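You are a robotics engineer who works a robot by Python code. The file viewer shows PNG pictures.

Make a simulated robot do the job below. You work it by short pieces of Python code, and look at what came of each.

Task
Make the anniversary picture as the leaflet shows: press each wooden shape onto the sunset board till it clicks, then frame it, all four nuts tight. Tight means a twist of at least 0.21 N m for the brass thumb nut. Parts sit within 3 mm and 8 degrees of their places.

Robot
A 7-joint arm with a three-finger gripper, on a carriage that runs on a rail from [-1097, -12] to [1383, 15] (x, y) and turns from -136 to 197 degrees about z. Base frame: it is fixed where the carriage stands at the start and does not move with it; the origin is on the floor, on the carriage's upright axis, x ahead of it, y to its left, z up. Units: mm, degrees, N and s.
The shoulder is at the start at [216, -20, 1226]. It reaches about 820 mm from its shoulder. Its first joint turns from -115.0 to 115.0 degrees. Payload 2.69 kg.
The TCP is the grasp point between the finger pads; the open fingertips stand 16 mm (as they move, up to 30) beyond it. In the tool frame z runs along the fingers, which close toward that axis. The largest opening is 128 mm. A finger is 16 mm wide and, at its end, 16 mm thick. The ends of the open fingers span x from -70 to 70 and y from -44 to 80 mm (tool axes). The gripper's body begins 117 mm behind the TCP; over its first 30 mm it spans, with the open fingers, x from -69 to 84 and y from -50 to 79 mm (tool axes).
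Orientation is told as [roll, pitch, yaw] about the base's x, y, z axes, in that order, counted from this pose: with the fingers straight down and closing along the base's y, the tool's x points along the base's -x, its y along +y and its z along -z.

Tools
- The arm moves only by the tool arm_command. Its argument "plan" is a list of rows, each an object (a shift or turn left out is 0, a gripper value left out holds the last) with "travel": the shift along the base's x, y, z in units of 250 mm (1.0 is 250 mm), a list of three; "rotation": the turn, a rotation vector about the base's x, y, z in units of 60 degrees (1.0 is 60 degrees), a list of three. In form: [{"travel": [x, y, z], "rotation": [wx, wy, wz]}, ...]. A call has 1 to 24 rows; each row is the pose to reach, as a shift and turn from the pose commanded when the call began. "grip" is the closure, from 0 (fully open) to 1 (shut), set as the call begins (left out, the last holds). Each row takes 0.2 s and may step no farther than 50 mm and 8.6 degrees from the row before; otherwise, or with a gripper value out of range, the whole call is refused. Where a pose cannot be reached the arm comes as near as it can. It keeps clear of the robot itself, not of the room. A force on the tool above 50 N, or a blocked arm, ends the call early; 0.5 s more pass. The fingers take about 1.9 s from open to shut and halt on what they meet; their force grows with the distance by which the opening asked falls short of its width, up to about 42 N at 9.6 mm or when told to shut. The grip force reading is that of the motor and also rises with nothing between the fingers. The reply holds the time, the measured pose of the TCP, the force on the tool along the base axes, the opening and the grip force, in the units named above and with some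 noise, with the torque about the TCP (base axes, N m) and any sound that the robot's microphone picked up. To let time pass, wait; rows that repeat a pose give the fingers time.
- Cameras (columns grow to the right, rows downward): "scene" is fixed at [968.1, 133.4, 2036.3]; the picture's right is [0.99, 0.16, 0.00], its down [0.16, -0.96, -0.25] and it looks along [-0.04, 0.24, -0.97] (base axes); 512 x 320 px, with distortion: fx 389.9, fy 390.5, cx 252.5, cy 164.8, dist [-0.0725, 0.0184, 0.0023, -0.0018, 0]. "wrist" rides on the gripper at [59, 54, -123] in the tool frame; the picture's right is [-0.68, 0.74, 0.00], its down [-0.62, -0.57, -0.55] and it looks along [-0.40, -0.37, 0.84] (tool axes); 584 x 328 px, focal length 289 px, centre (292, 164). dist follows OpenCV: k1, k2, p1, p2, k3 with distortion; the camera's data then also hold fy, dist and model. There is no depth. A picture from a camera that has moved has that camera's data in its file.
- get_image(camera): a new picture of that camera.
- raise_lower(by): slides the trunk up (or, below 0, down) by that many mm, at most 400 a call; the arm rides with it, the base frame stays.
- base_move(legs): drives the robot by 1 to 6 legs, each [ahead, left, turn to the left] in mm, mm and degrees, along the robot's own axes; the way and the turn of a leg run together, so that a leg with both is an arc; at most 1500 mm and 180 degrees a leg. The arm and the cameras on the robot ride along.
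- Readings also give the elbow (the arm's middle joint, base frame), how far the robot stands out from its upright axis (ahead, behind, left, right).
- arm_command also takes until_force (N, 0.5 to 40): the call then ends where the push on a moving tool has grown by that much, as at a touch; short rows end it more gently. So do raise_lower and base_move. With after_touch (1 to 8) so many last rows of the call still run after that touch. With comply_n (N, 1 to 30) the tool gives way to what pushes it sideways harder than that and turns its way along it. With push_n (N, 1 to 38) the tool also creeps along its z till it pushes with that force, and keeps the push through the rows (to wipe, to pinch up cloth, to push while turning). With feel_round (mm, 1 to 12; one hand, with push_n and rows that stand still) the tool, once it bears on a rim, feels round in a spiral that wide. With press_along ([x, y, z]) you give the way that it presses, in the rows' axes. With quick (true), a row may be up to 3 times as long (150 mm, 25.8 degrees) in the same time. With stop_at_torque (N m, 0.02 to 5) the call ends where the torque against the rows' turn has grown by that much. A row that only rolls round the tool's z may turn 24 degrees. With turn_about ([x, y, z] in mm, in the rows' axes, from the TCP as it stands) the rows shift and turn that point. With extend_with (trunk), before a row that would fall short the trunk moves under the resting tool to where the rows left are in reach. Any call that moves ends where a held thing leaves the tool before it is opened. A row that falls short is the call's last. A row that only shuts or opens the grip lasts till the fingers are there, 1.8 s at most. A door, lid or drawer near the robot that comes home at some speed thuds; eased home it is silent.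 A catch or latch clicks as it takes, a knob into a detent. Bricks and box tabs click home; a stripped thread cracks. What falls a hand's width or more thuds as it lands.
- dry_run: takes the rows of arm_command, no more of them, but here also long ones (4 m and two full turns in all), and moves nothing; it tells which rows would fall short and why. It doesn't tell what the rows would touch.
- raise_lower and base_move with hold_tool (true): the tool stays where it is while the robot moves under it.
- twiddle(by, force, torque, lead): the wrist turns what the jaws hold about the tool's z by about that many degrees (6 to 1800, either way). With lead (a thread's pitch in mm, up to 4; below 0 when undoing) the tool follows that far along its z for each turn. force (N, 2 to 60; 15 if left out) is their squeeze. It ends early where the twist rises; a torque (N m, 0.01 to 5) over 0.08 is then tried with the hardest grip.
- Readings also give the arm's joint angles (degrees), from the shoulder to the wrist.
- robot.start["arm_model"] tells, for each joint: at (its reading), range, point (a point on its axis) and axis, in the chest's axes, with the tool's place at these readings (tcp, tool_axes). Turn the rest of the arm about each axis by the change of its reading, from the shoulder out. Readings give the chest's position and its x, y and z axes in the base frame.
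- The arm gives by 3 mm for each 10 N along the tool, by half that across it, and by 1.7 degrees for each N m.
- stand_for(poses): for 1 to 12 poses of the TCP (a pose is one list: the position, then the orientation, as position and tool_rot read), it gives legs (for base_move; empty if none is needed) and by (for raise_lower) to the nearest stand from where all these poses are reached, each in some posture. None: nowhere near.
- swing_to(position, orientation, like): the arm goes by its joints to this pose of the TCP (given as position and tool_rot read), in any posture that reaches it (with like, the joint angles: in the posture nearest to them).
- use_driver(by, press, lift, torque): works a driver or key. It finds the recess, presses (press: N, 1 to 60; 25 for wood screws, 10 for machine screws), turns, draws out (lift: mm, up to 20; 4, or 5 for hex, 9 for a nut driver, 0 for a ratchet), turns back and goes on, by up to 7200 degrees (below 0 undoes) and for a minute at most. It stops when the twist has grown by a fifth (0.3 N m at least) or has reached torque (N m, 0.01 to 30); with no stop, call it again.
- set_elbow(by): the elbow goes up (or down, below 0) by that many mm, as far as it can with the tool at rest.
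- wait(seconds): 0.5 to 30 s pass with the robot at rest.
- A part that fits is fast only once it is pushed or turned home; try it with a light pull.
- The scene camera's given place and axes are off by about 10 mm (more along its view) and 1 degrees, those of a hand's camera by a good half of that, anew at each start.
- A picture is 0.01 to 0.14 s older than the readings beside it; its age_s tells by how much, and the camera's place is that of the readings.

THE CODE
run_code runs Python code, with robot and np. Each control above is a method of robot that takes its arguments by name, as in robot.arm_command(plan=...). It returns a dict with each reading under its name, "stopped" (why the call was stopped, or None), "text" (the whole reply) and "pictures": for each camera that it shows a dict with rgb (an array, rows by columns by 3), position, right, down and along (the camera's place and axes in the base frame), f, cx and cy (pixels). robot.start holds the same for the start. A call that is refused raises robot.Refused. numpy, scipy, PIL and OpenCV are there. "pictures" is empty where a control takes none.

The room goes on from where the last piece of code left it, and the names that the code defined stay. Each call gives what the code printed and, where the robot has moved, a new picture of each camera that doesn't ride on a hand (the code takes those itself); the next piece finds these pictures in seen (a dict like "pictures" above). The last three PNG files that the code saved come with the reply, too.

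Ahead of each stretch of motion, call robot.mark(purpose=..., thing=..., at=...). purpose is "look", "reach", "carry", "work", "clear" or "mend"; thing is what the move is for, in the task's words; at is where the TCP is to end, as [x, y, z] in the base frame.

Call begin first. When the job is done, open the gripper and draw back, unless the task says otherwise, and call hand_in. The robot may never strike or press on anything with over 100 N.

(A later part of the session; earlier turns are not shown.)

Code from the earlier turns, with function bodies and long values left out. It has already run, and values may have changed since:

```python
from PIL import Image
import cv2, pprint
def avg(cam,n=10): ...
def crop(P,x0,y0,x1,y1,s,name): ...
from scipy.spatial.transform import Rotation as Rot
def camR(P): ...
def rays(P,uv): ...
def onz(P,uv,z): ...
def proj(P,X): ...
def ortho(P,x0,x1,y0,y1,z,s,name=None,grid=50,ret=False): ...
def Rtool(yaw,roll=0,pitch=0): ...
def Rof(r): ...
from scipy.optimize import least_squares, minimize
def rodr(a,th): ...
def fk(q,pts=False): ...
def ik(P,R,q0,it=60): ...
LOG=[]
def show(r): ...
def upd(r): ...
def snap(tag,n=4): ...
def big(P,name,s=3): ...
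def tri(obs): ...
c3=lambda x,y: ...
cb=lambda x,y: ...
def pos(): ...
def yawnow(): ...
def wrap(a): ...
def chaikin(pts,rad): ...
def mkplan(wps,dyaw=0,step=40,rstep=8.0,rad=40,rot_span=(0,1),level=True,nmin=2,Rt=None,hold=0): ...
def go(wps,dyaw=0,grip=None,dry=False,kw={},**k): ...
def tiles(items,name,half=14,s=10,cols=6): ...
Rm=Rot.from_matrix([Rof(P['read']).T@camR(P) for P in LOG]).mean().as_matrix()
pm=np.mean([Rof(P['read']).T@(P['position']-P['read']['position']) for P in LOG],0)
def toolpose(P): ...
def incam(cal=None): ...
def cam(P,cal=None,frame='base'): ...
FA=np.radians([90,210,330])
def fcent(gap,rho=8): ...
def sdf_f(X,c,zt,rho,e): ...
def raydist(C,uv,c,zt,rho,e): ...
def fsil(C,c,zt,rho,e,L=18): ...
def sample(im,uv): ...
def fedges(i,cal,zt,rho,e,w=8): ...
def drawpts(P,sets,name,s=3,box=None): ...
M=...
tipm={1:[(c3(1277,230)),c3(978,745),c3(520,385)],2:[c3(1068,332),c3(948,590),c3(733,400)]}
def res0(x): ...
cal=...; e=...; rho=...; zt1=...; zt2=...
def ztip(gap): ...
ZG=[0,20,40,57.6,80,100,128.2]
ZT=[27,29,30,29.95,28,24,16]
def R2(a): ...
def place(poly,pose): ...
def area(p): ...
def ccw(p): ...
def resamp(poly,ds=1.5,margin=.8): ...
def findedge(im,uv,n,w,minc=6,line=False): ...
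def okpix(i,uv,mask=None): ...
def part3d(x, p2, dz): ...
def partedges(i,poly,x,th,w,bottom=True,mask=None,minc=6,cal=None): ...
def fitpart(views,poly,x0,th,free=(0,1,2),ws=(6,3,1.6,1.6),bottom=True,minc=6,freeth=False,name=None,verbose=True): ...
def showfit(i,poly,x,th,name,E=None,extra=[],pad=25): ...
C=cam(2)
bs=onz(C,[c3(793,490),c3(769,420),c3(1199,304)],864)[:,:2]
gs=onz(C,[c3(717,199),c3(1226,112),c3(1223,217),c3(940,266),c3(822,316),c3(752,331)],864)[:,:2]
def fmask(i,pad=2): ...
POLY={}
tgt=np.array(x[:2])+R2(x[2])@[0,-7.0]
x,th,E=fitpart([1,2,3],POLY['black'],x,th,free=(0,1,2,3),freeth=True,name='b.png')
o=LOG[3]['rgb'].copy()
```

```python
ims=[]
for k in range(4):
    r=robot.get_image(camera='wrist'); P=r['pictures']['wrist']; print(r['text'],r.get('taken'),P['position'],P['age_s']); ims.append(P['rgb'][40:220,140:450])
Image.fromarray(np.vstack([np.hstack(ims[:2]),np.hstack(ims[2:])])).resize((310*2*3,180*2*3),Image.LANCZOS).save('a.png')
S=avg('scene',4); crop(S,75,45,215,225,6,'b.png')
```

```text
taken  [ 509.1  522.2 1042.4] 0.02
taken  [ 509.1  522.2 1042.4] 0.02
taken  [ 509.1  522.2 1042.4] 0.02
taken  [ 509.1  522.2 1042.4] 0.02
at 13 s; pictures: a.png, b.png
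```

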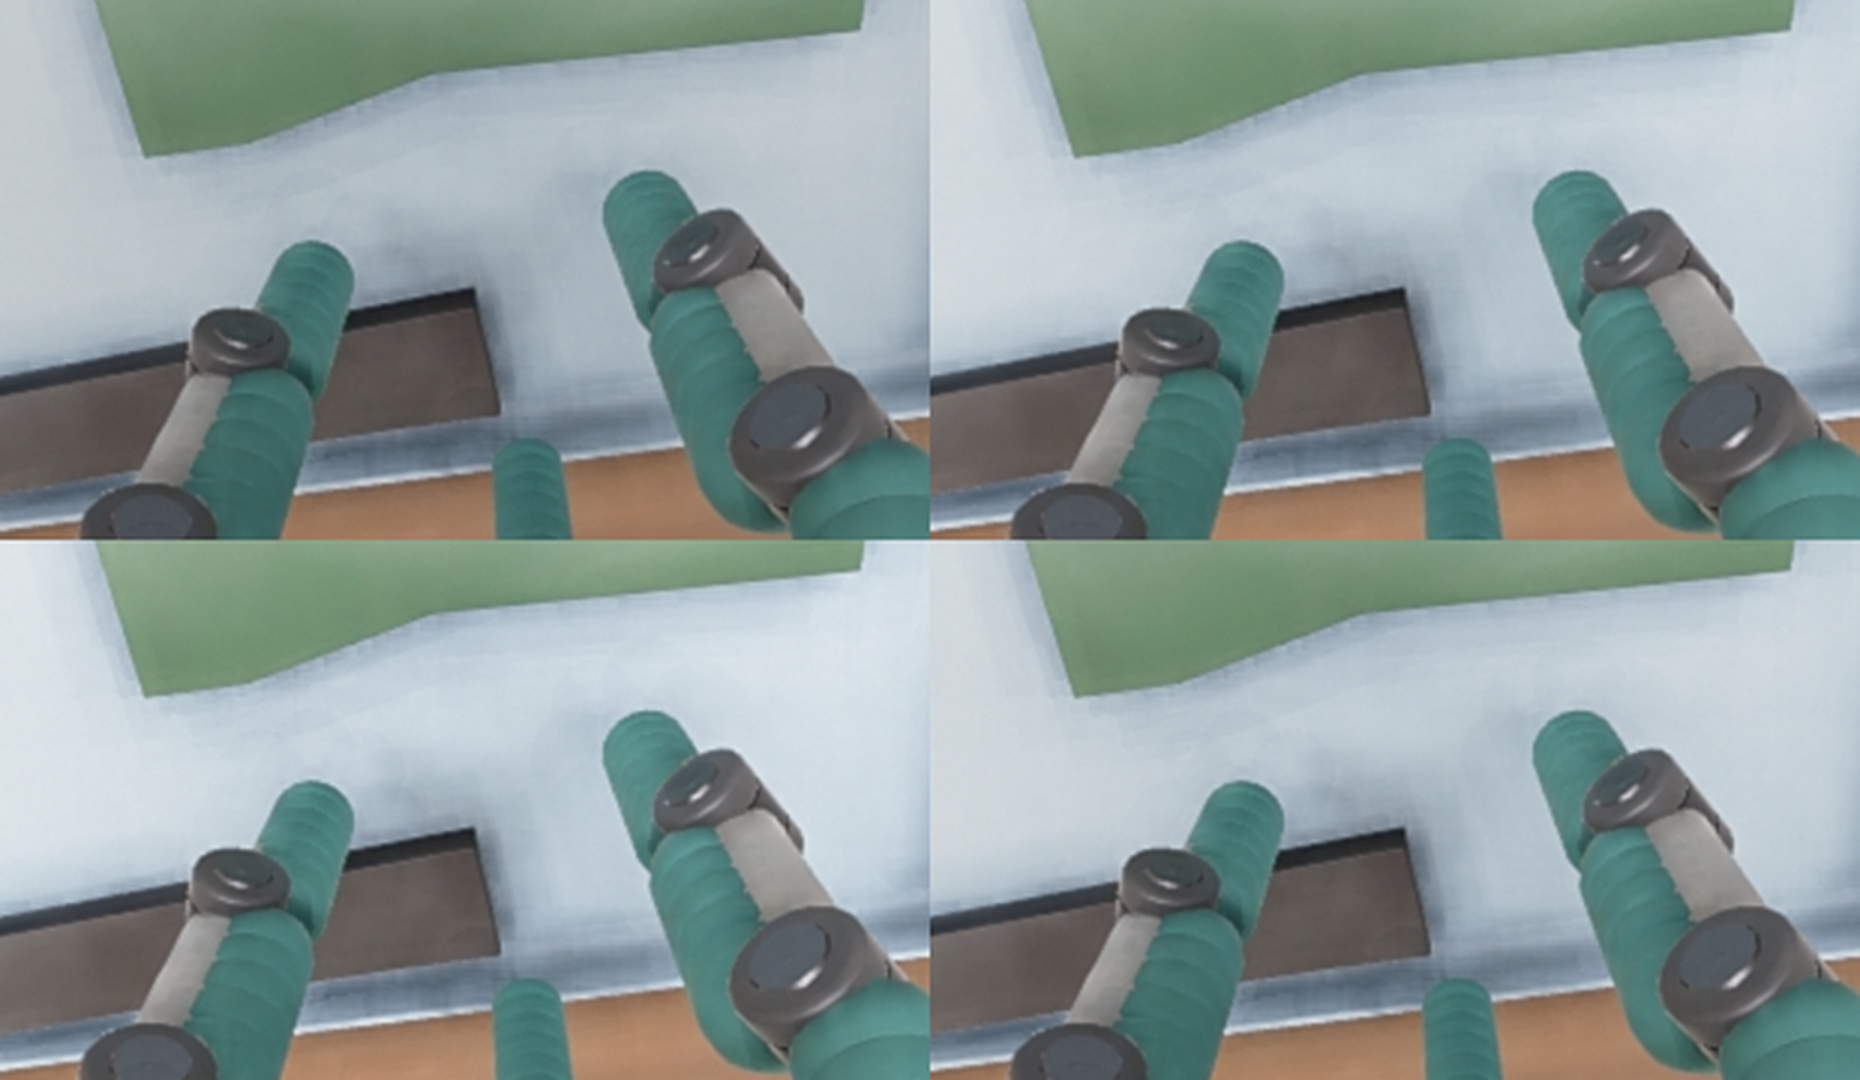

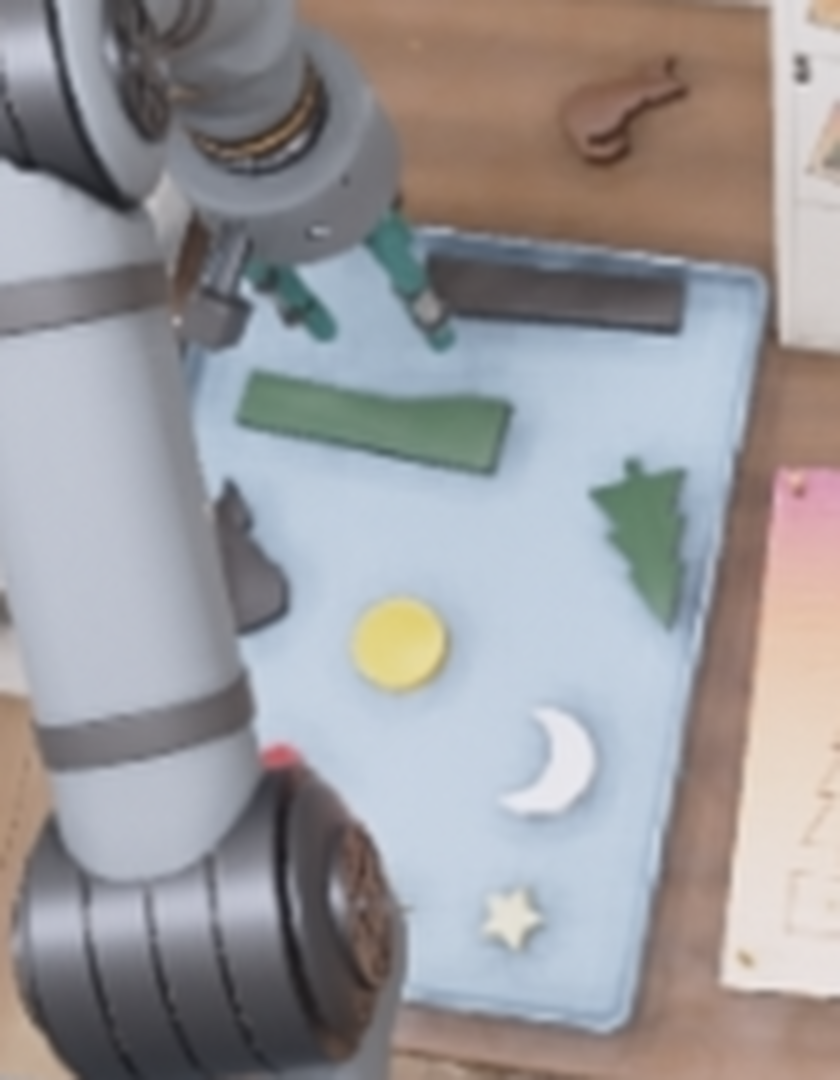

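```python
r=upd(robot.wait(seconds=0.5)); show(r)
P=snap('above black 2'); big(P,'a.png'); ortho(cam(4),400,740,520,820,864,4,'b.png',grid=20)
```

```text
t=13.4 pos [518.6, 604.5, 920.1] rot [-0.1, -0.2, 123.8] F [0.3, -0.3, -0.9] M [0.0, 0.0, 0.02] gap 57.6 gf 0.1 q [-7.3, -10.6, 54.6, 95.4, -9.0, 34.4, -23.8]  
   >> mean force: [0.1, 0.28, -0.13]
snap 4 above black 2 [ 509.1  522.1 1042.4] [0. 0. 0.]
at 13 s; pictures: scene, a.png, b.png
```

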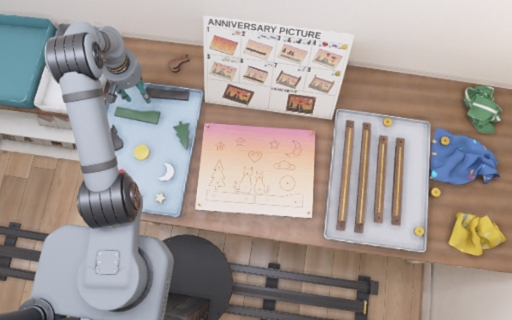

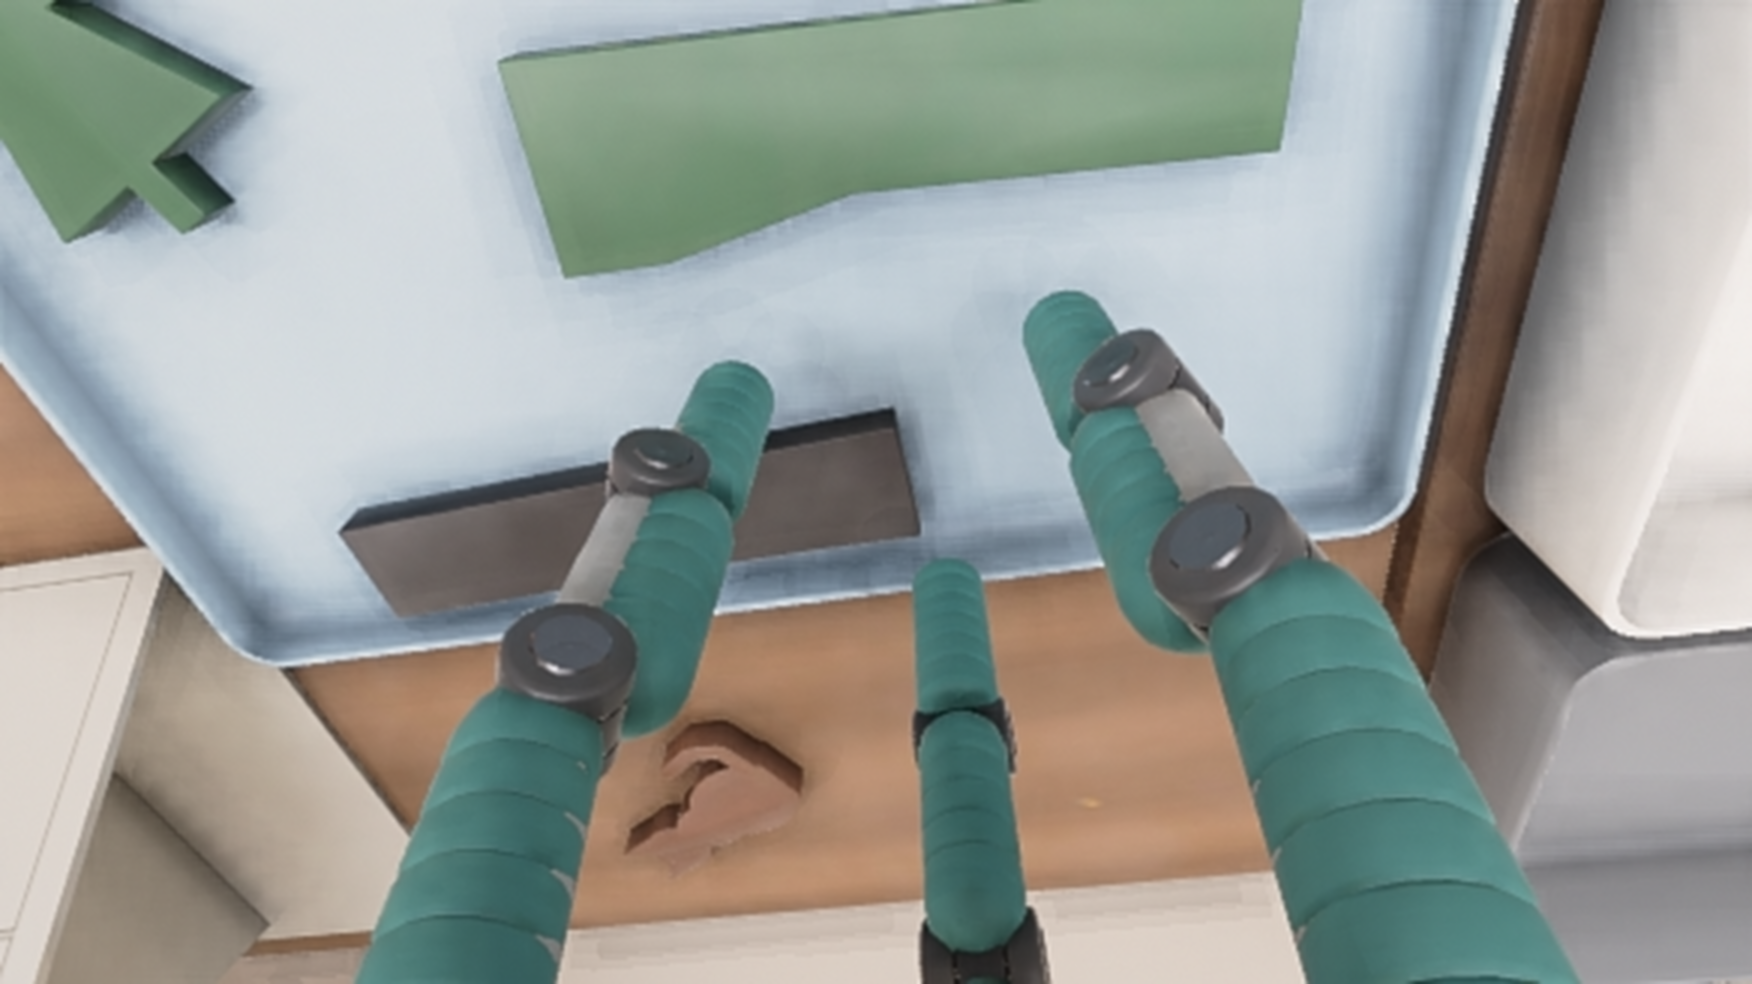

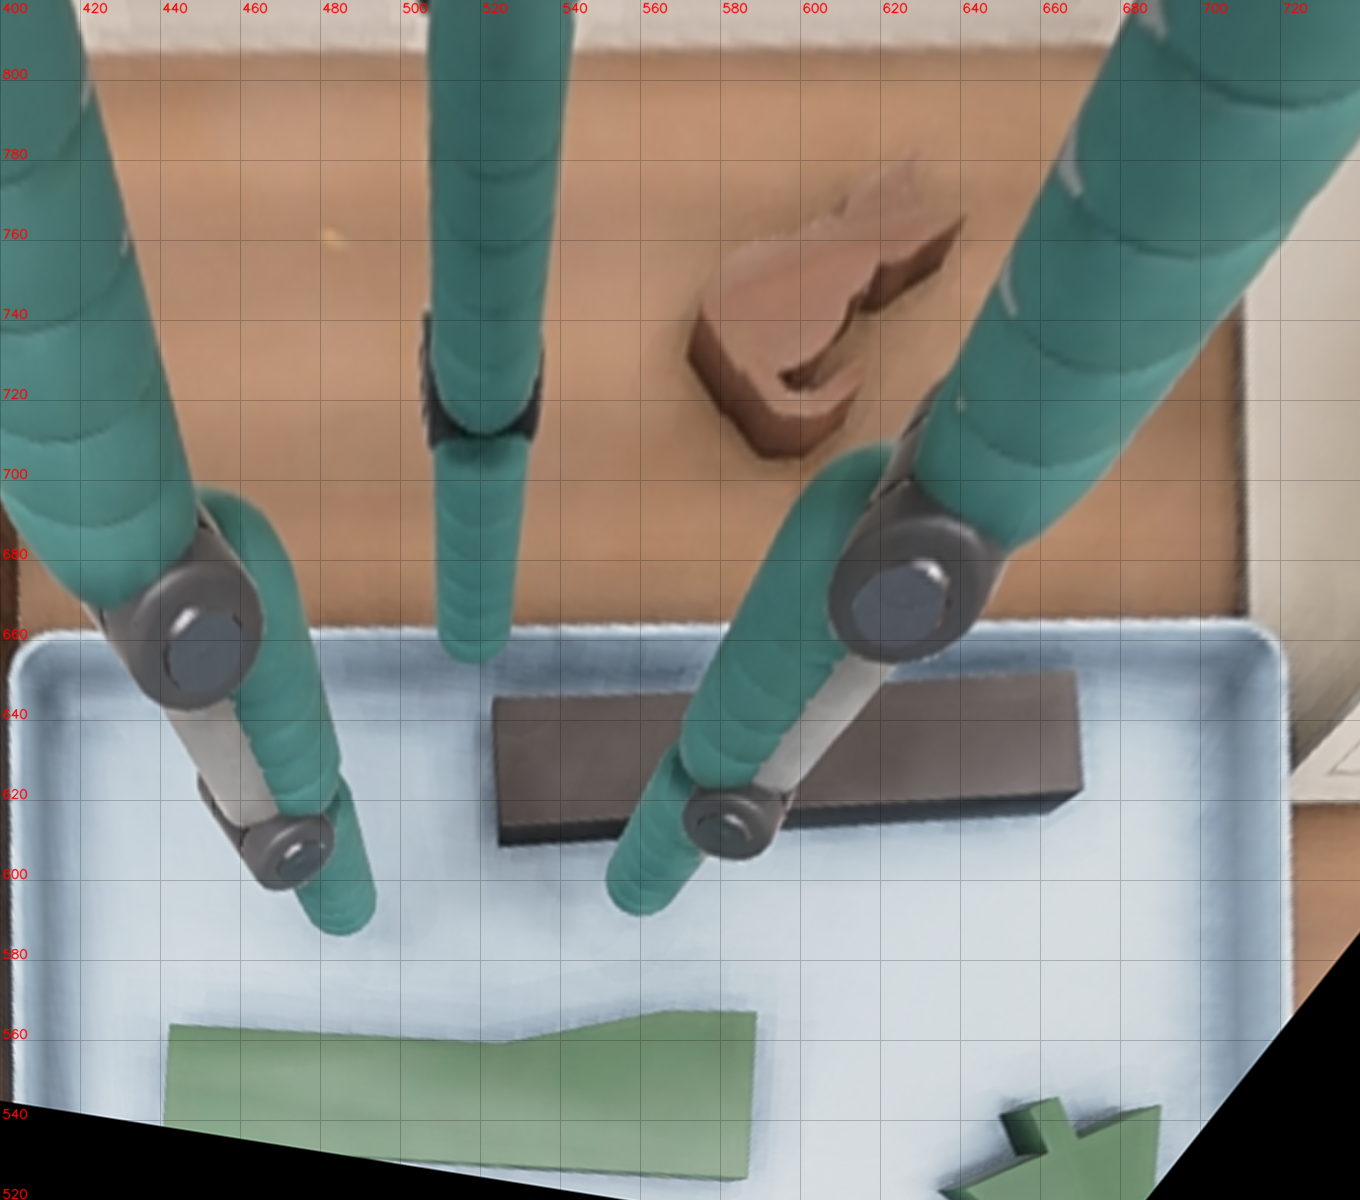

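```python
def toolpose(P,wr=.5):
    R=camR(P)@Rm.T; t=np.array(P['position'])-R@pm
    if 'fix' in P: return P['fix']
    if 'read' in P and wr>0:
        t=(1-wr)*t+wr*np.array(P['read']['position']); R=Rot.from_matrix([R,Rof(P['read'])]).mean([1-wr,wr]).as_matrix()
    return t,R
for i in (0,1,2,4):
    t,R=toolpose(LOG[i],0); rd=LOG[i]['read']; print(i,t-rd['position'],np.degrees(Rot.from_matrix(R@Rof(rd).T).as_rotvec()))
    p,Rk=fk(rd['joint angles']); A=np.array(rd['chest axes']).T; print('   fk',A@p+rd['chest position']-rd['position'],np.degrees(Rot.from_matrix(A@Rk@Rof(rd).T).as_rotvec()))
xb,th,E=fitpart([4],POLY['black'],[597,634.5,2.6,864],10.4,free=(0,1,2),freeth=True,name='b.png')
# rim profiles
import matplotlib; matplotlib.use('Agg'); import matplotlib.pyplot as plt
fig,ax=plt.subplots(2,1,figsize=(13,9))
for i in (1,2,4):
    xs=np.arange(690,740,.2); pr=np.mean([sample(LOG[i]['rgb'],proj(cam(i),np.c_[xs,np.full(len(xs),y),np.full(len(xs),864)])) for y in np.arange(575,600,2)],0)
    ax[0].plot(xs,pr[:,2],label='%d cam %s'%(i,cam(i)['position']))
    ys=np.arange(635,680,.2); pr=np.mean([sample(LOG[i]['rgb'],proj(cam(i),np.c_[np.full(len(ys),x),ys,np.full(len(ys),864)])) for x in {1:np.arange(590,610,2),2:np.arange(565,600,2),4:np.arange(540,570,2)}[i]],0)
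    ax[1].plot(ys,pr[:,2],label=str(i))
ax[0].legend(); ax[0].grid(); ax[1].grid(); plt.savefig('a.png')
```

```text
0 [-0.26 -0.09  0.29] [-0.01  0.09 -0.01]
   fk [-1.32  1.12 -0.74] [-0.01  0.22 -0.08]
1 [-0.26  0.08 -0.03] [0.06 0.05 0.07]
   fk [-1.3  -0.28 -0.47] [-0.12 -0.01  0.09]
2 [ 0.05  0.24 -0.25] [ 0.05 -0.02 -0.06]
   fk [ 0.11  0.04 -0.36] [ 0.07 -0.05 -0.17]
4 [ 1.18 -1.52 -0.77] [0.05 0.06 0.06]
   fk [ 0.81  0.25 -0.45] [ 0.12 -0.02 -0.07]
fit [598.34 633.54   3.51 864.     0.     0.  ] th 10.21 n 159 med 0.10 sd [0.12 0.06 0.05 0.16]
Traceback (most recent call last):
  File "code19", line 13, in <module>
    import matplotlib; matplotlib.use('Agg'); import matplotlib.pyplot as plt
    ^^^^^^^^^^^^^^^^^
ModuleNotFoundError: No module named 'matplotlib'
at 13 s; pictures: b.png
```

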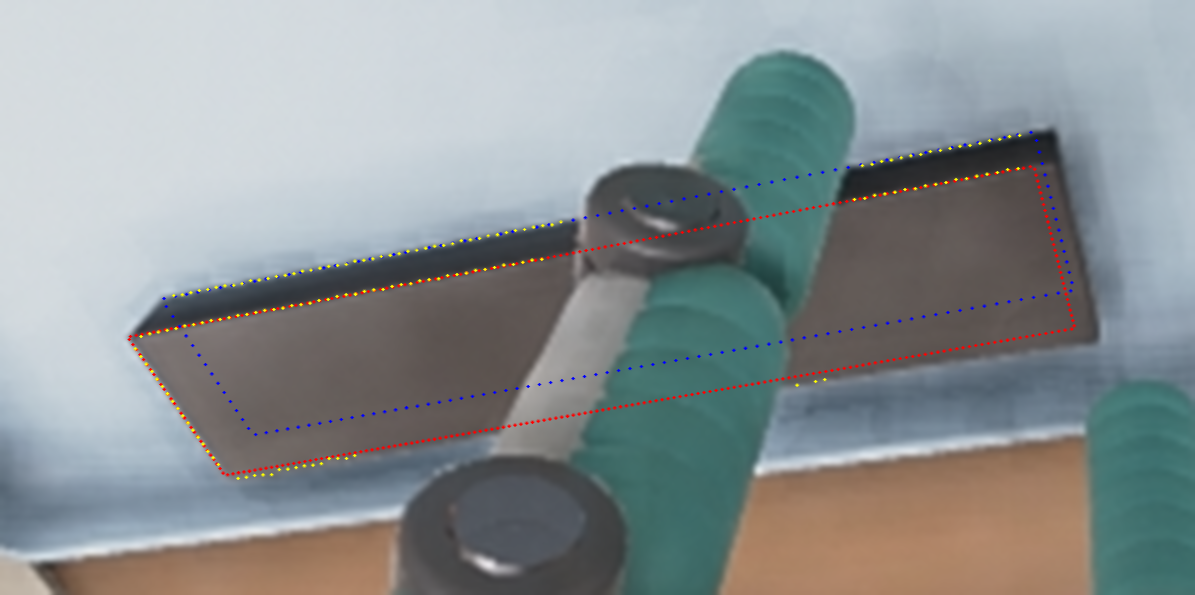

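```python
def plot(series,name,W=1300,H=420):
    out=[]
    for S in series:
        im=np.full((H,W,3),255,np.uint8); xs=np.concatenate([s[0] for s in S]); ys=np.concatenate([s[1] for s in S])
        x0,x1,y0,y1=xs.min(),xs.max(),ys.min(),ys.max()+1e-6
        st=10**np.floor(np.log10((x1-x0)/4)); st=st*(2 if (x1-x0)/st>25 else 1)
        for x in np.arange(np.ceil(x0/st)*st,x1,st):
            u=int((x-x0)/(x1-x0)*W); cv2.line(im,(u,0),(u,H),(220,220,220)); cv2.putText(im,'%g'%x,(u,H-4),0,.4,(0,0,0))
        for s,c in zip(S,[(255,0,0),(0,150,0),(0,0,255),(200,0,200),(0,150,150),(0,0,0)]):
            cv2.polylines(im,[np.c_[(s[0]-x0)/(x1-x0)*W,(H-20)-(s[1]-y0)/(y1-y0)*(H-30)].astype(np.int32)],False,c,1,cv2.LINE_AA)
        cv2.putText(im,'%.1f..%.1f'%(y0,y1),(3,12),0,.4,(0,0,0)); out.append(im)
    Image.fromarray(np.vstack(out)).save(name)
A=[];B=[]
for i in (1,2,4):
    xs=np.arange(690,740,.2); pr=np.mean([sample(LOG[i]['rgb'],proj(cam(i),np.c_[xs,np.full(len(xs),y),np.full(len(xs),864)])) for y in np.arange(575,600,2)],0); A.append((xs,pr[:,2]))
    ys=np.arange(635,680,.2); pr=np.mean([sample(LOG[i]['rgb'],proj(cam(i),np.c_[np.full(len(ys),x),ys,np.full(len(ys),864)])) for x in {1:np.arange(590,610,2),2:np.arange(565,600,2),4:np.arange(540,570,2)}[i]],0); B.append((ys,pr[:,2]))
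    print(i,cam(i)['position'])
plot([A,B],'a.png')
def refpoly(obs,poly,th,ws=(4,2.5,1.6,1.6),fz=True,reg=.15,minc=6,bottom=True):
    # obs: list of (views,pose); vertices free; one common dz
    poly=poly.copy(); X=[np.array(list(x)+[0]*(6-len(x)),float) for v,x in obs]; p0=poly.copy(); n=len(poly)
    for w in ws:
        EE=[[(cam(i),e) for i in v for e in partedges(i,poly,x,th,w,bottom,None,minc) if len(e['p'])] for (v,_),x in zip(obs,X)]
        def res(y):
            pl=y[:2*n].reshape(-1,2); out=[]
            for k,(x,E) in enumerate(zip(X,EE)):
                xx=x.copy(); xx[3]+=y[2*n]*fz
                if k>0: xx[:3]+=y[2*n+2+3*(k-1):2*n+2+3*k]
                for C,e in E:
                    a=e['ix'][:,0].astype(int); t=e['ix'][:,1:2]; p=pl[a]*(1-t)+pl[(a+1)%n]*t
                    out.append(((proj(C,part3d(xx,p,e['dz']*y[2*n+1]))-e['uv'])*e['nn']).sum(1))
            return np.r_[np.concatenate(out),reg*(pl-p0).ravel(),y[2*n]*.01,(y[2*n+1]-th)*.1]
        s=least_squares(res,np.r_[poly.ravel(),0,th,np.zeros(3*(len(obs)-1))],loss='cauchy',f_scale=max(.5,w/4)); y=s.x
        poly=y[:2*n].reshape(-1,2); th=y[2*n+1]
        for k,x in enumerate(X):
            x[3]+=y[2*n]*fz
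            if k>0: x[:3]+=y[2*n+2+3*(k-1):2*n+2+3*k]
    print('ref',X,'th %.2f'%th,'med %.2f'%np.median(np.abs(s.fun)),len(s.fun))
    return poly,X,th
pg=ccw(gs-gs.mean(0)); pg2,Xg,thg=refpoly([([2,4],[*gs.mean(0),0,864])],pg,10.3); print(pg2)
pb=np.array([[-73,-15.],[72,-15],[72,15],[-73,16.5]])
pb2,Xb,thb=refpoly([([4],[597.5,633.8,3.3,Xg[0][3]]),([1,2],[519.5,610.7,3.85,Xg[0][3]])],pb,10.3,fz=False); print(pb2)
showfit(4,pb2,Xb[0],thb,'b.png'); showfit(2,pb2,Xb[1],thb,'c.png')
```

```text
1 [ 658.5   498.89 1282.89]
2 [ 521.02  471.66 1122.96]
4 [ 510.76  514.7  1041.96]
ref [array([523.86, 554.57,   0.  , 868.6 ,   0.  ,   0.  ])] th 10.30 med 0.19 276
[[ 62.97  12.2 ]
 [ 40.91  12.64]
 [  0.86   4.6 ]
 [-80.68   9.3 ]
 [-82.56 -18.56]
 [ 60.97 -27.51]]
ref [array([597.5, 633.8,   3.3, 868.6,   0. ,   0. ]), array([524.02, 608.49,   0.86, 868.6 ,   0.  ,   0.  ])] th 9.43 med 0.12 367
[[-74.74 -18.39]
 [ 68.51 -11.18]
 [ 67.39  18.58]
 [-76.08  11.26]]
at 13 s; pictures: a.png, b.png, c.png
```

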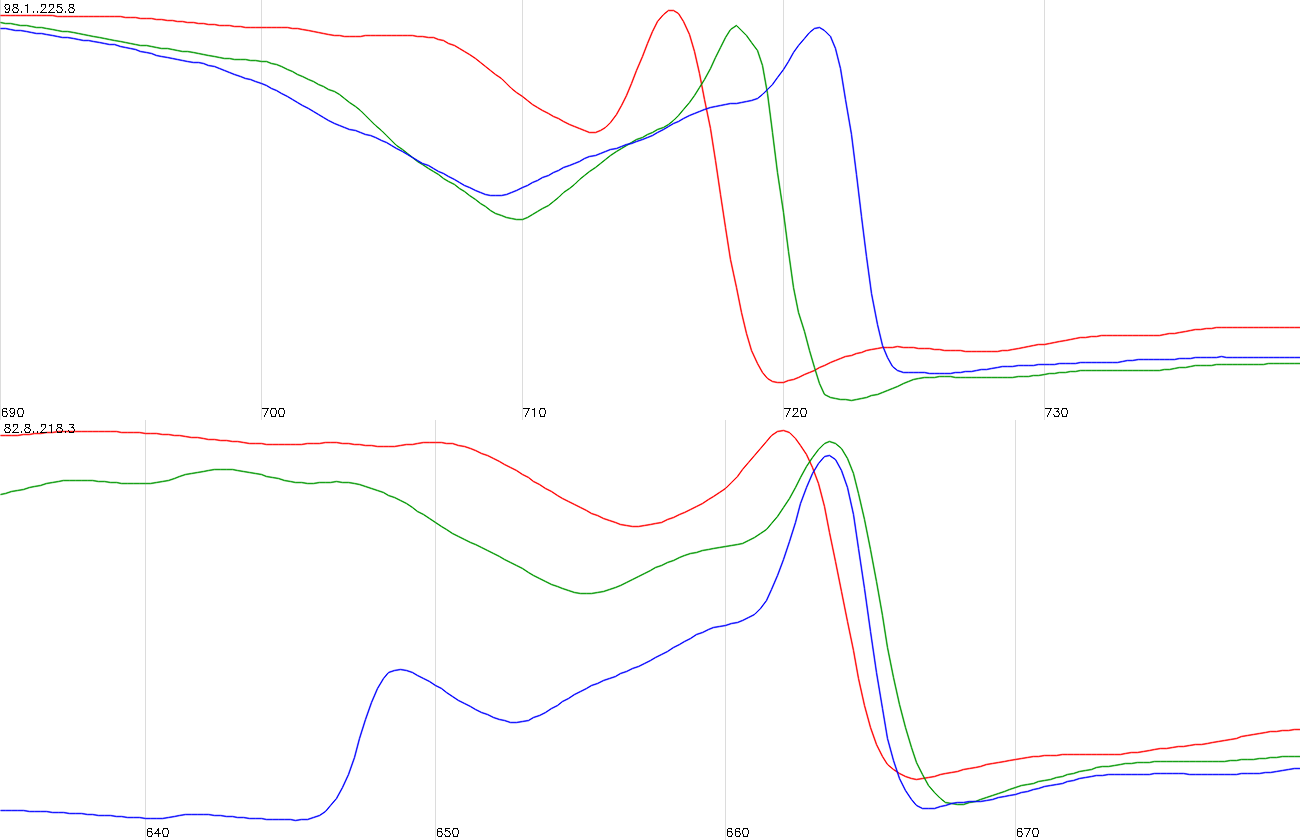

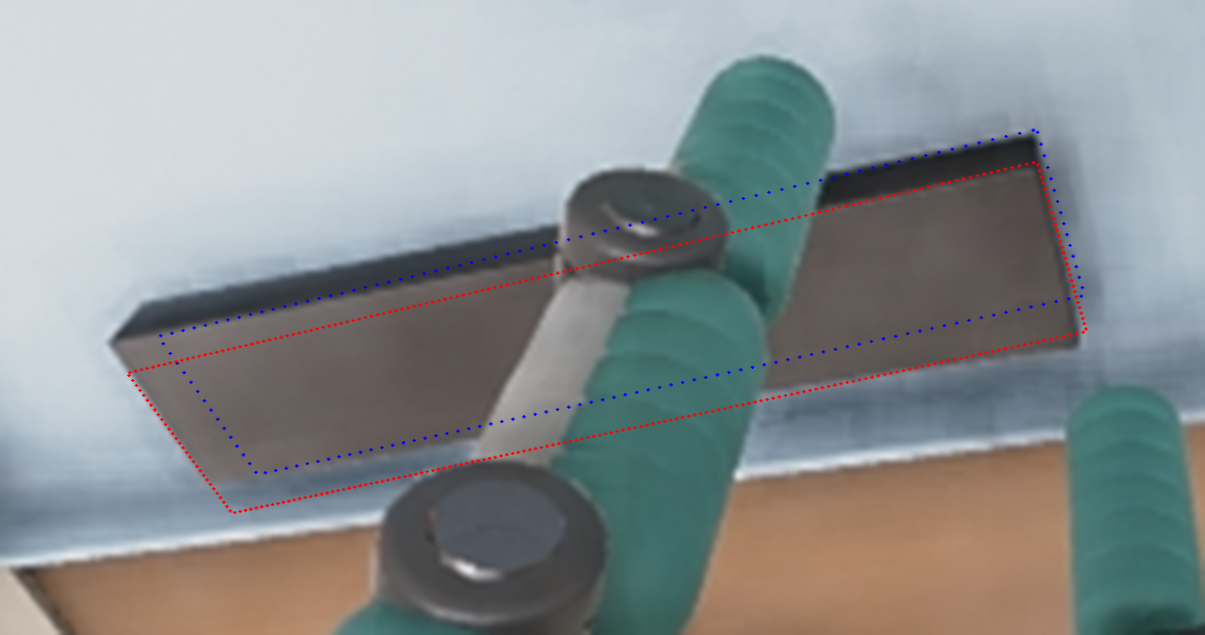

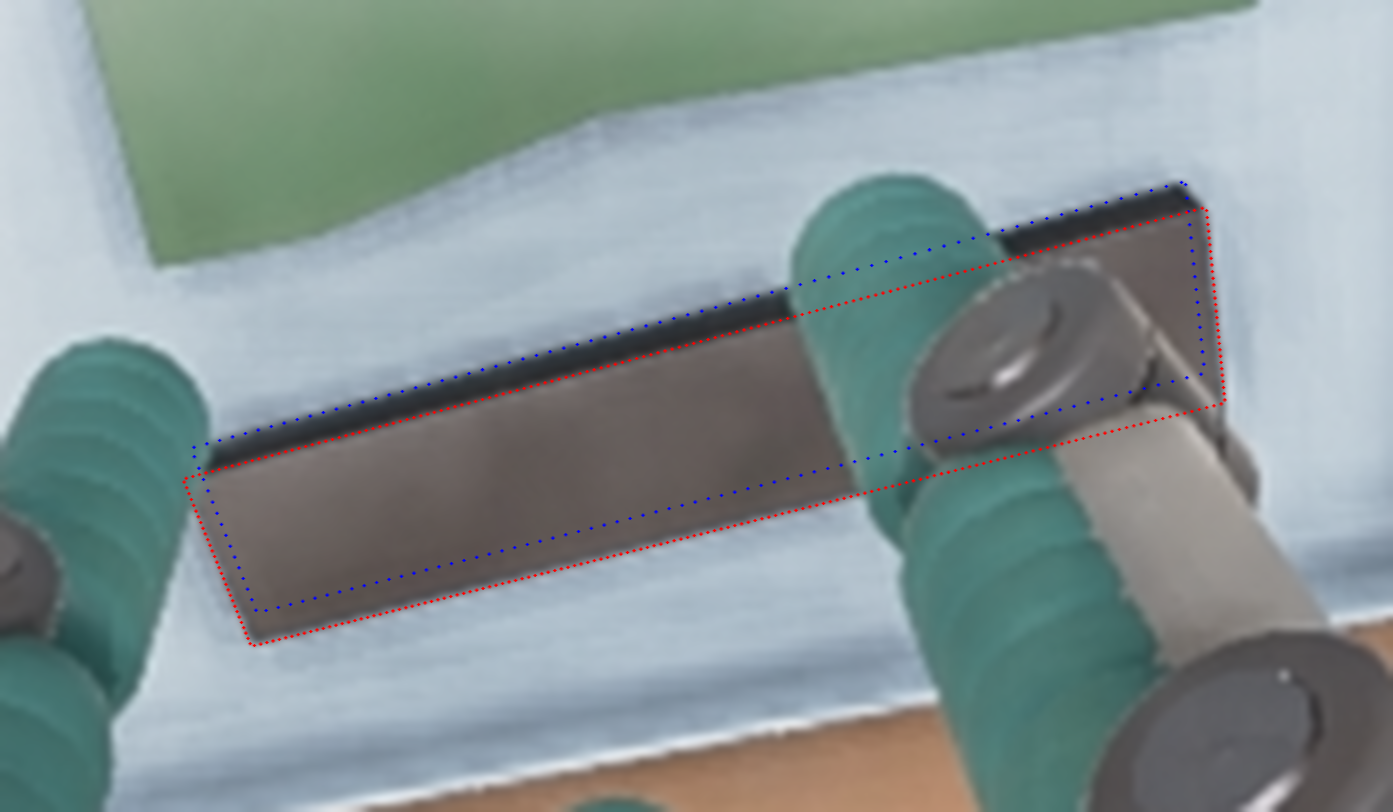

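```python
def still(n): return [{'travel':[0,0,0]}]*n
def rel(ds,rots=None):
    return [{'travel':(np.array(d,float)/250).tolist(),'rotation':(np.array(rots[k],float)/60).tolist() if rots is not None else [0,0,0]} for k,d in enumerate(ds)]
def cmd(rows,**k):
    r=upd(robot.arm_command(plan=rows,**k)); show(r); return r
robot.mark(purpose='mend',thing='black ground strip (slid against the tray wall)',at=[596,640,896])
r=go([[595.5,654,918],[595.5,654,902]],122.8-yawnow(),step=25,rad=15)
P=snap('on black',2)
xb,_,E=fitpart([5],ccw([[-72,-14.7],[72,-14.7],[72,14.7],[-72,14.7]]),[596.5,632.5,2.8,866],10,free=(0,1,2,3),name='b.png')
big(P,'a.png',2)
```

```text
t=14.9 pos [597.0, 654.5, 900.2] rot [-0.1, 0.0, 122.9] F [0.5, -0.4, -0.6] M [0.01, -0.01, -0.02] gap 57.6 gf 0.0 q [-1.4, -6.7, 62.3, 82.0, -10.8, 41.4, -34.7]  
   >> joints allow a turn about the tool's z of: [220.0, -140.0]
snap 5 on black [ 583.7  573.2 1024. ] [0. 0. 0.]
fit [595.83 632.91   3.53 867.44   0.     0.  ] th 10.00 n 259 med 0.16 sd [0.06 0.05 0.04 0.12]
at 15 s; pictures: scene, b.png, a.png
```

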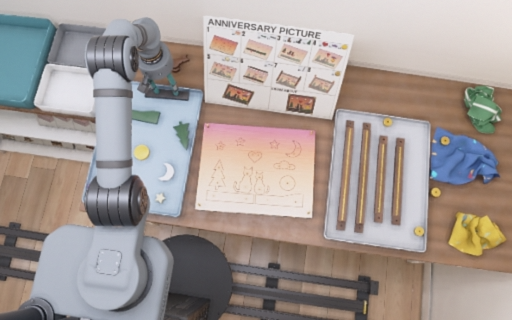

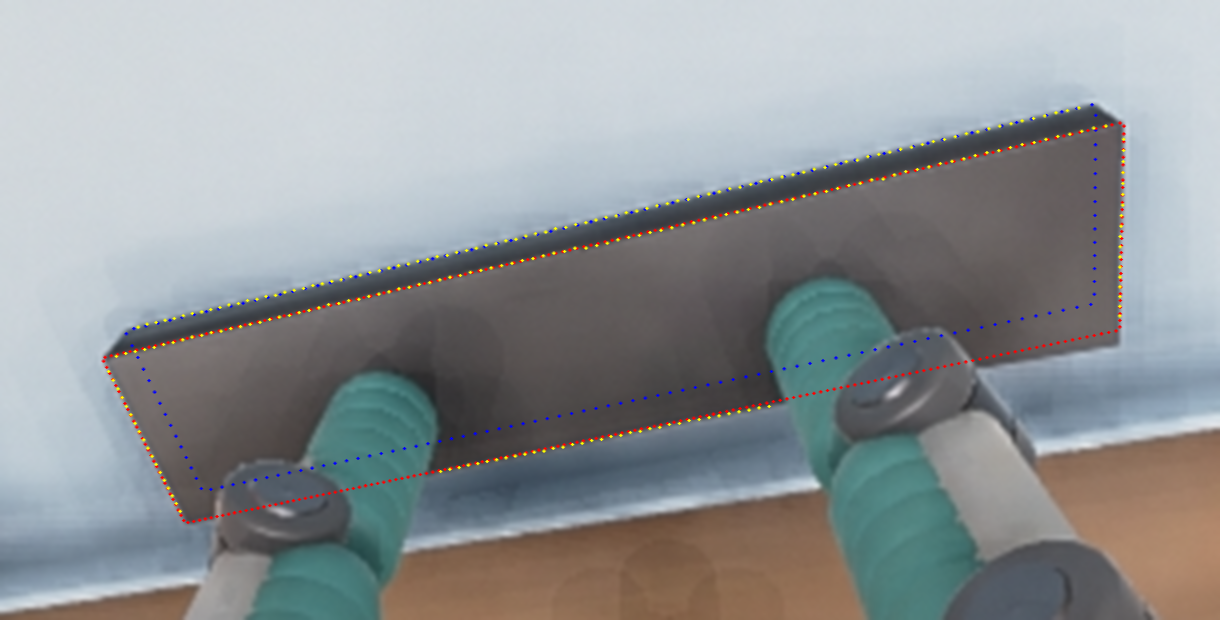

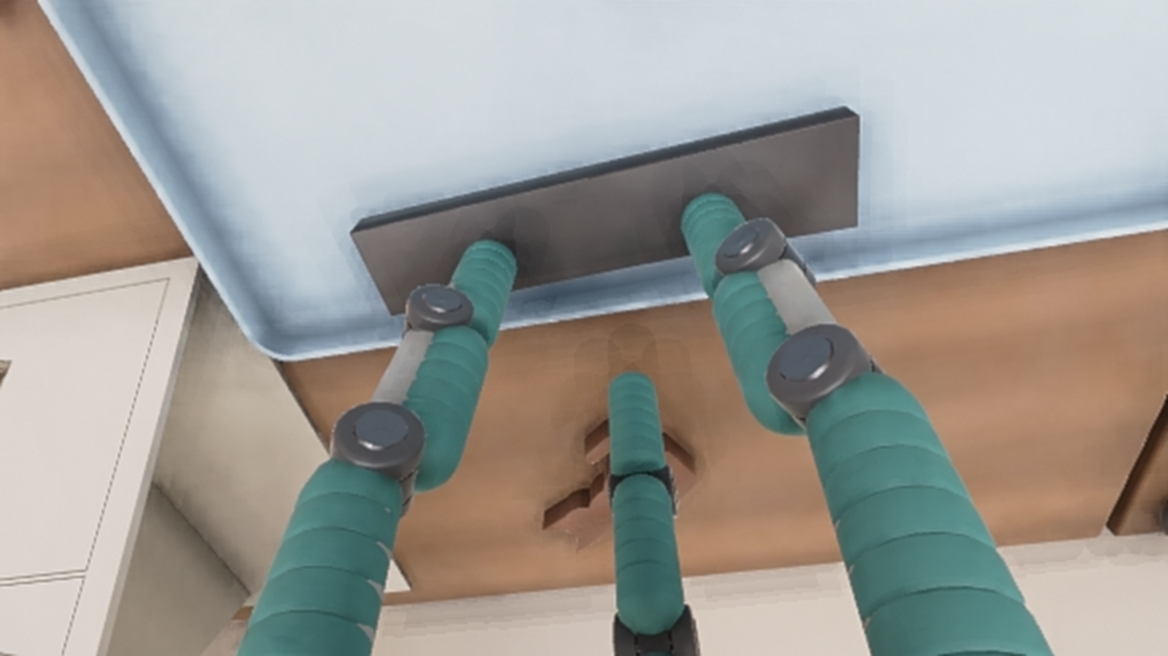

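```python
r=cmd(rel([[0,0,0]]*4+[[0,-y,0] for y in (1.5,4.5,8,11.5,14,14)]),push_n=4)
P=snap('dragged',2)
xb,_,E=fitpart([6],ccw([[-72,-14.7],[72,-14.7],[72,14.7],[-72,14.7]]),[596,620,3.5,867],10,free=(0,1,2,3),name='b.png')
big(P,'a.png',2)
```

```text
t=17.3 pos [597.5, 641.0, 893.6] rot [-0.1, -0.1, 122.8] F [1.0, -0.1, 3.0] M [-0.05, 0.04, -0.01] gap 57.6 gf 0.1 q [-1.3, -7.1, 61.1, 87.0, -9.5, 36.9, -33.1]  
   >> joints allow a turn about the tool's z of: [220.0, -140.0]
snap 6 dragged [ 584.   559.8 1018.5] [0. 0. 0.]
fit [596.75 625.     3.12 866.25   0.     0.  ] th 10.00 n 95 med 0.35 sd [0.06 0.1  0.12 0.13]
at 17 s; pictures: scene, b.png, a.png
```

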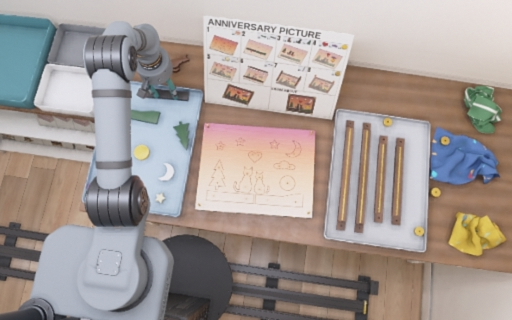

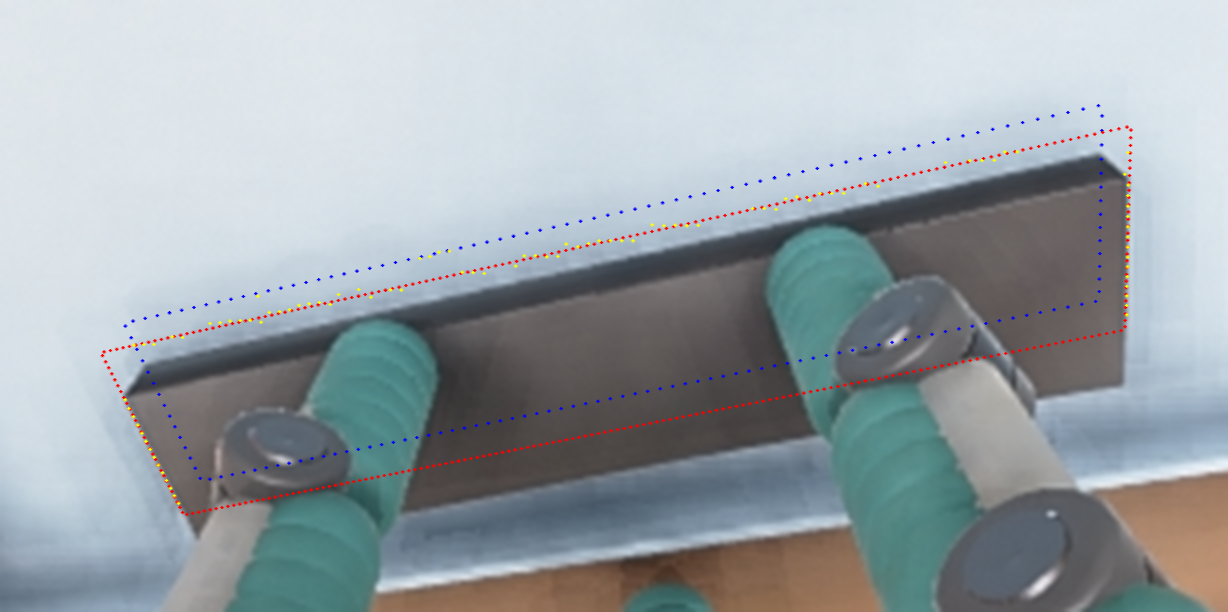

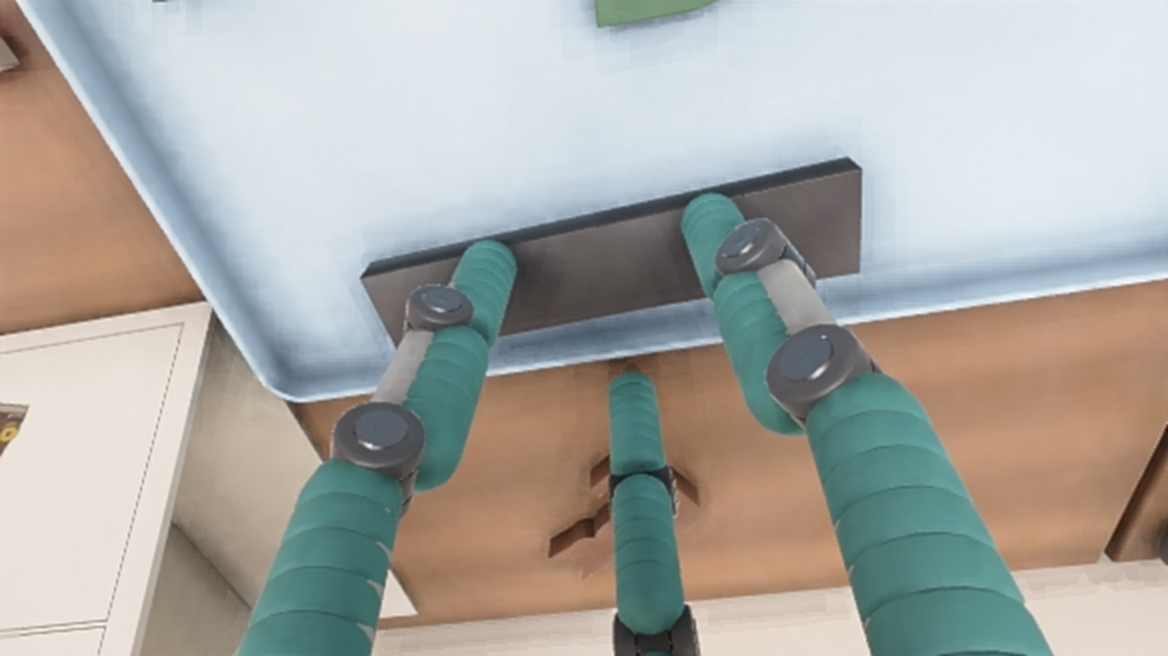

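```python
pb=ccw([[-72.5,-14.7],[72.5,-14.7],[72.5,14.7],[-35,14.7],[-72.5,17]])
pb2,Xb,thb=refpoly([([5],[596,633.8,3.5,864.5])],pb,10.3,fz=False,ws=(5,3,2,1.6)); print(pb2)
for i in (4,5,6): xb,_,E=fitpart([i],pb2,Xb[0],thb,free=(0,1,2),name='b.png')
ortho(cam(6),500,740,580,720,864.5,5,'a.png',grid=10)
```

```text
ref [array([596. , 633.8,   3.5, 864.5,   0. ,   0. ])] th 10.55 med 0.09 289
[[-73.32 -14.58]
 [ 73.43 -14.55]
 [ 73.2   15.26]
 [-34.82  15.92]
 [-73.23  17.82]]
fit [596.14 633.24   3.51 864.5    0.     0.  ] th 10.55 n 191 med 0.13 sd [0.12 0.04 0.05]
fit [596.  633.8   3.5 864.5   0.    0. ] th 10.55 n 277 med 0.09 sd [0.05 0.02 0.03]
fit [596.83 632.75   3.38 864.5    0.     0.  ] th 10.55 n 236 med 0.19 sd [0.07 0.03 0.04]
at 17 s; pictures: b.png, a.png
```

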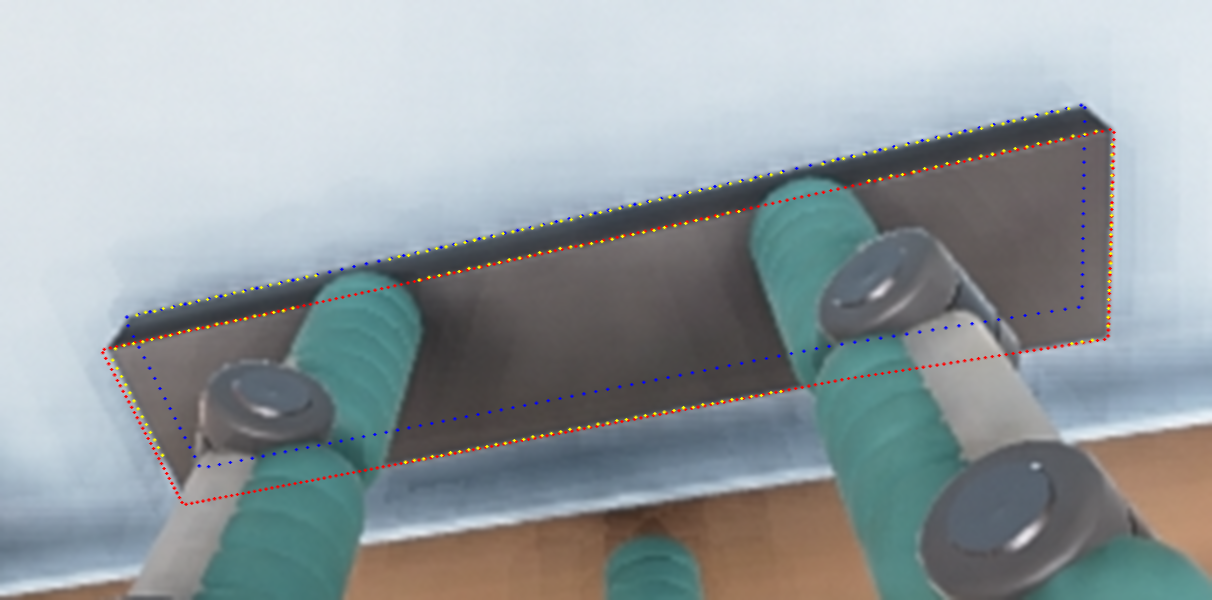

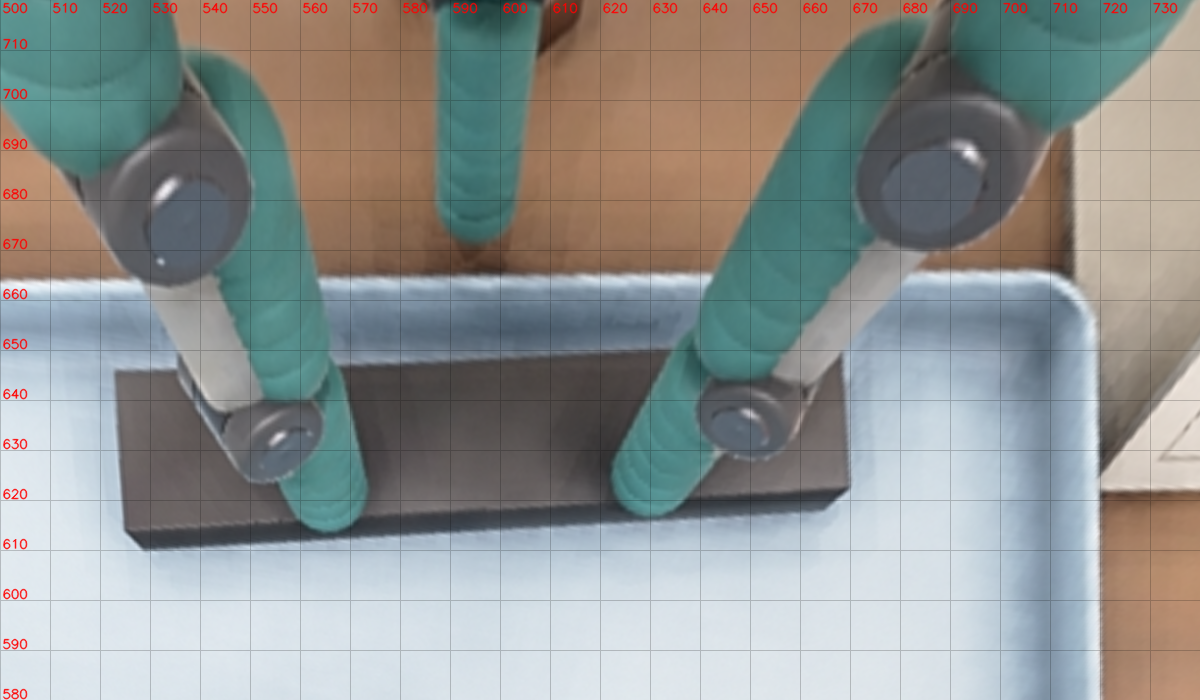

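```python
r=cmd(rel([[0,1,4],[-.5,8,4.5],[-1,14.5,4],[-1,15,1],[-1,15,-.6],[-1,15,-.6],[-1,15,-.6]]))
if r['contact_force'][2]>2:
    r=cmd(rel([[0,-y,0] for y in (1,3.5,7,10.5,13.5,15)]),push_n=5)
P=snap('dragged2',2)
ortho(cam(7),500,740,580,720,864.5,5,'a.png',grid=10)
```

```text
t=18.7 pos [595.3, 655.6, 894.0] rot [-0.1, 0.0, 122.9] F [0.1, 0.1, 3.3] M [-0.08, 0.01, 0.03] gap 57.6 gf 0.1 q [-1.5, -6.7, 63.3, 81.1, -10.7, 41.3, -34.6]  
   >> mean force: [0.27, -0.56, 4.1]
   >> joints allow a turn about the tool's z of: [220.0, -140.0]
t=20.4 pos [595.7, 641.2, 894.2] rot [-0.1, -0.2, 122.8] F [-0.3, 0.7, 5.0] M [-0.07, -0.02, -0.02] gap 57.6 gf 0.0 q [-1.4, -7.2, 61.3, 86.6, -9.6, 37.1, -33.0]  
   >> joints allow a turn about the tool's z of: [220.0, -140.0]
snap 7 dragged2 [ 582.7  561.3 1019.3] [0. 0. 0.]
at 20 s; pictures: scene, a.png
```

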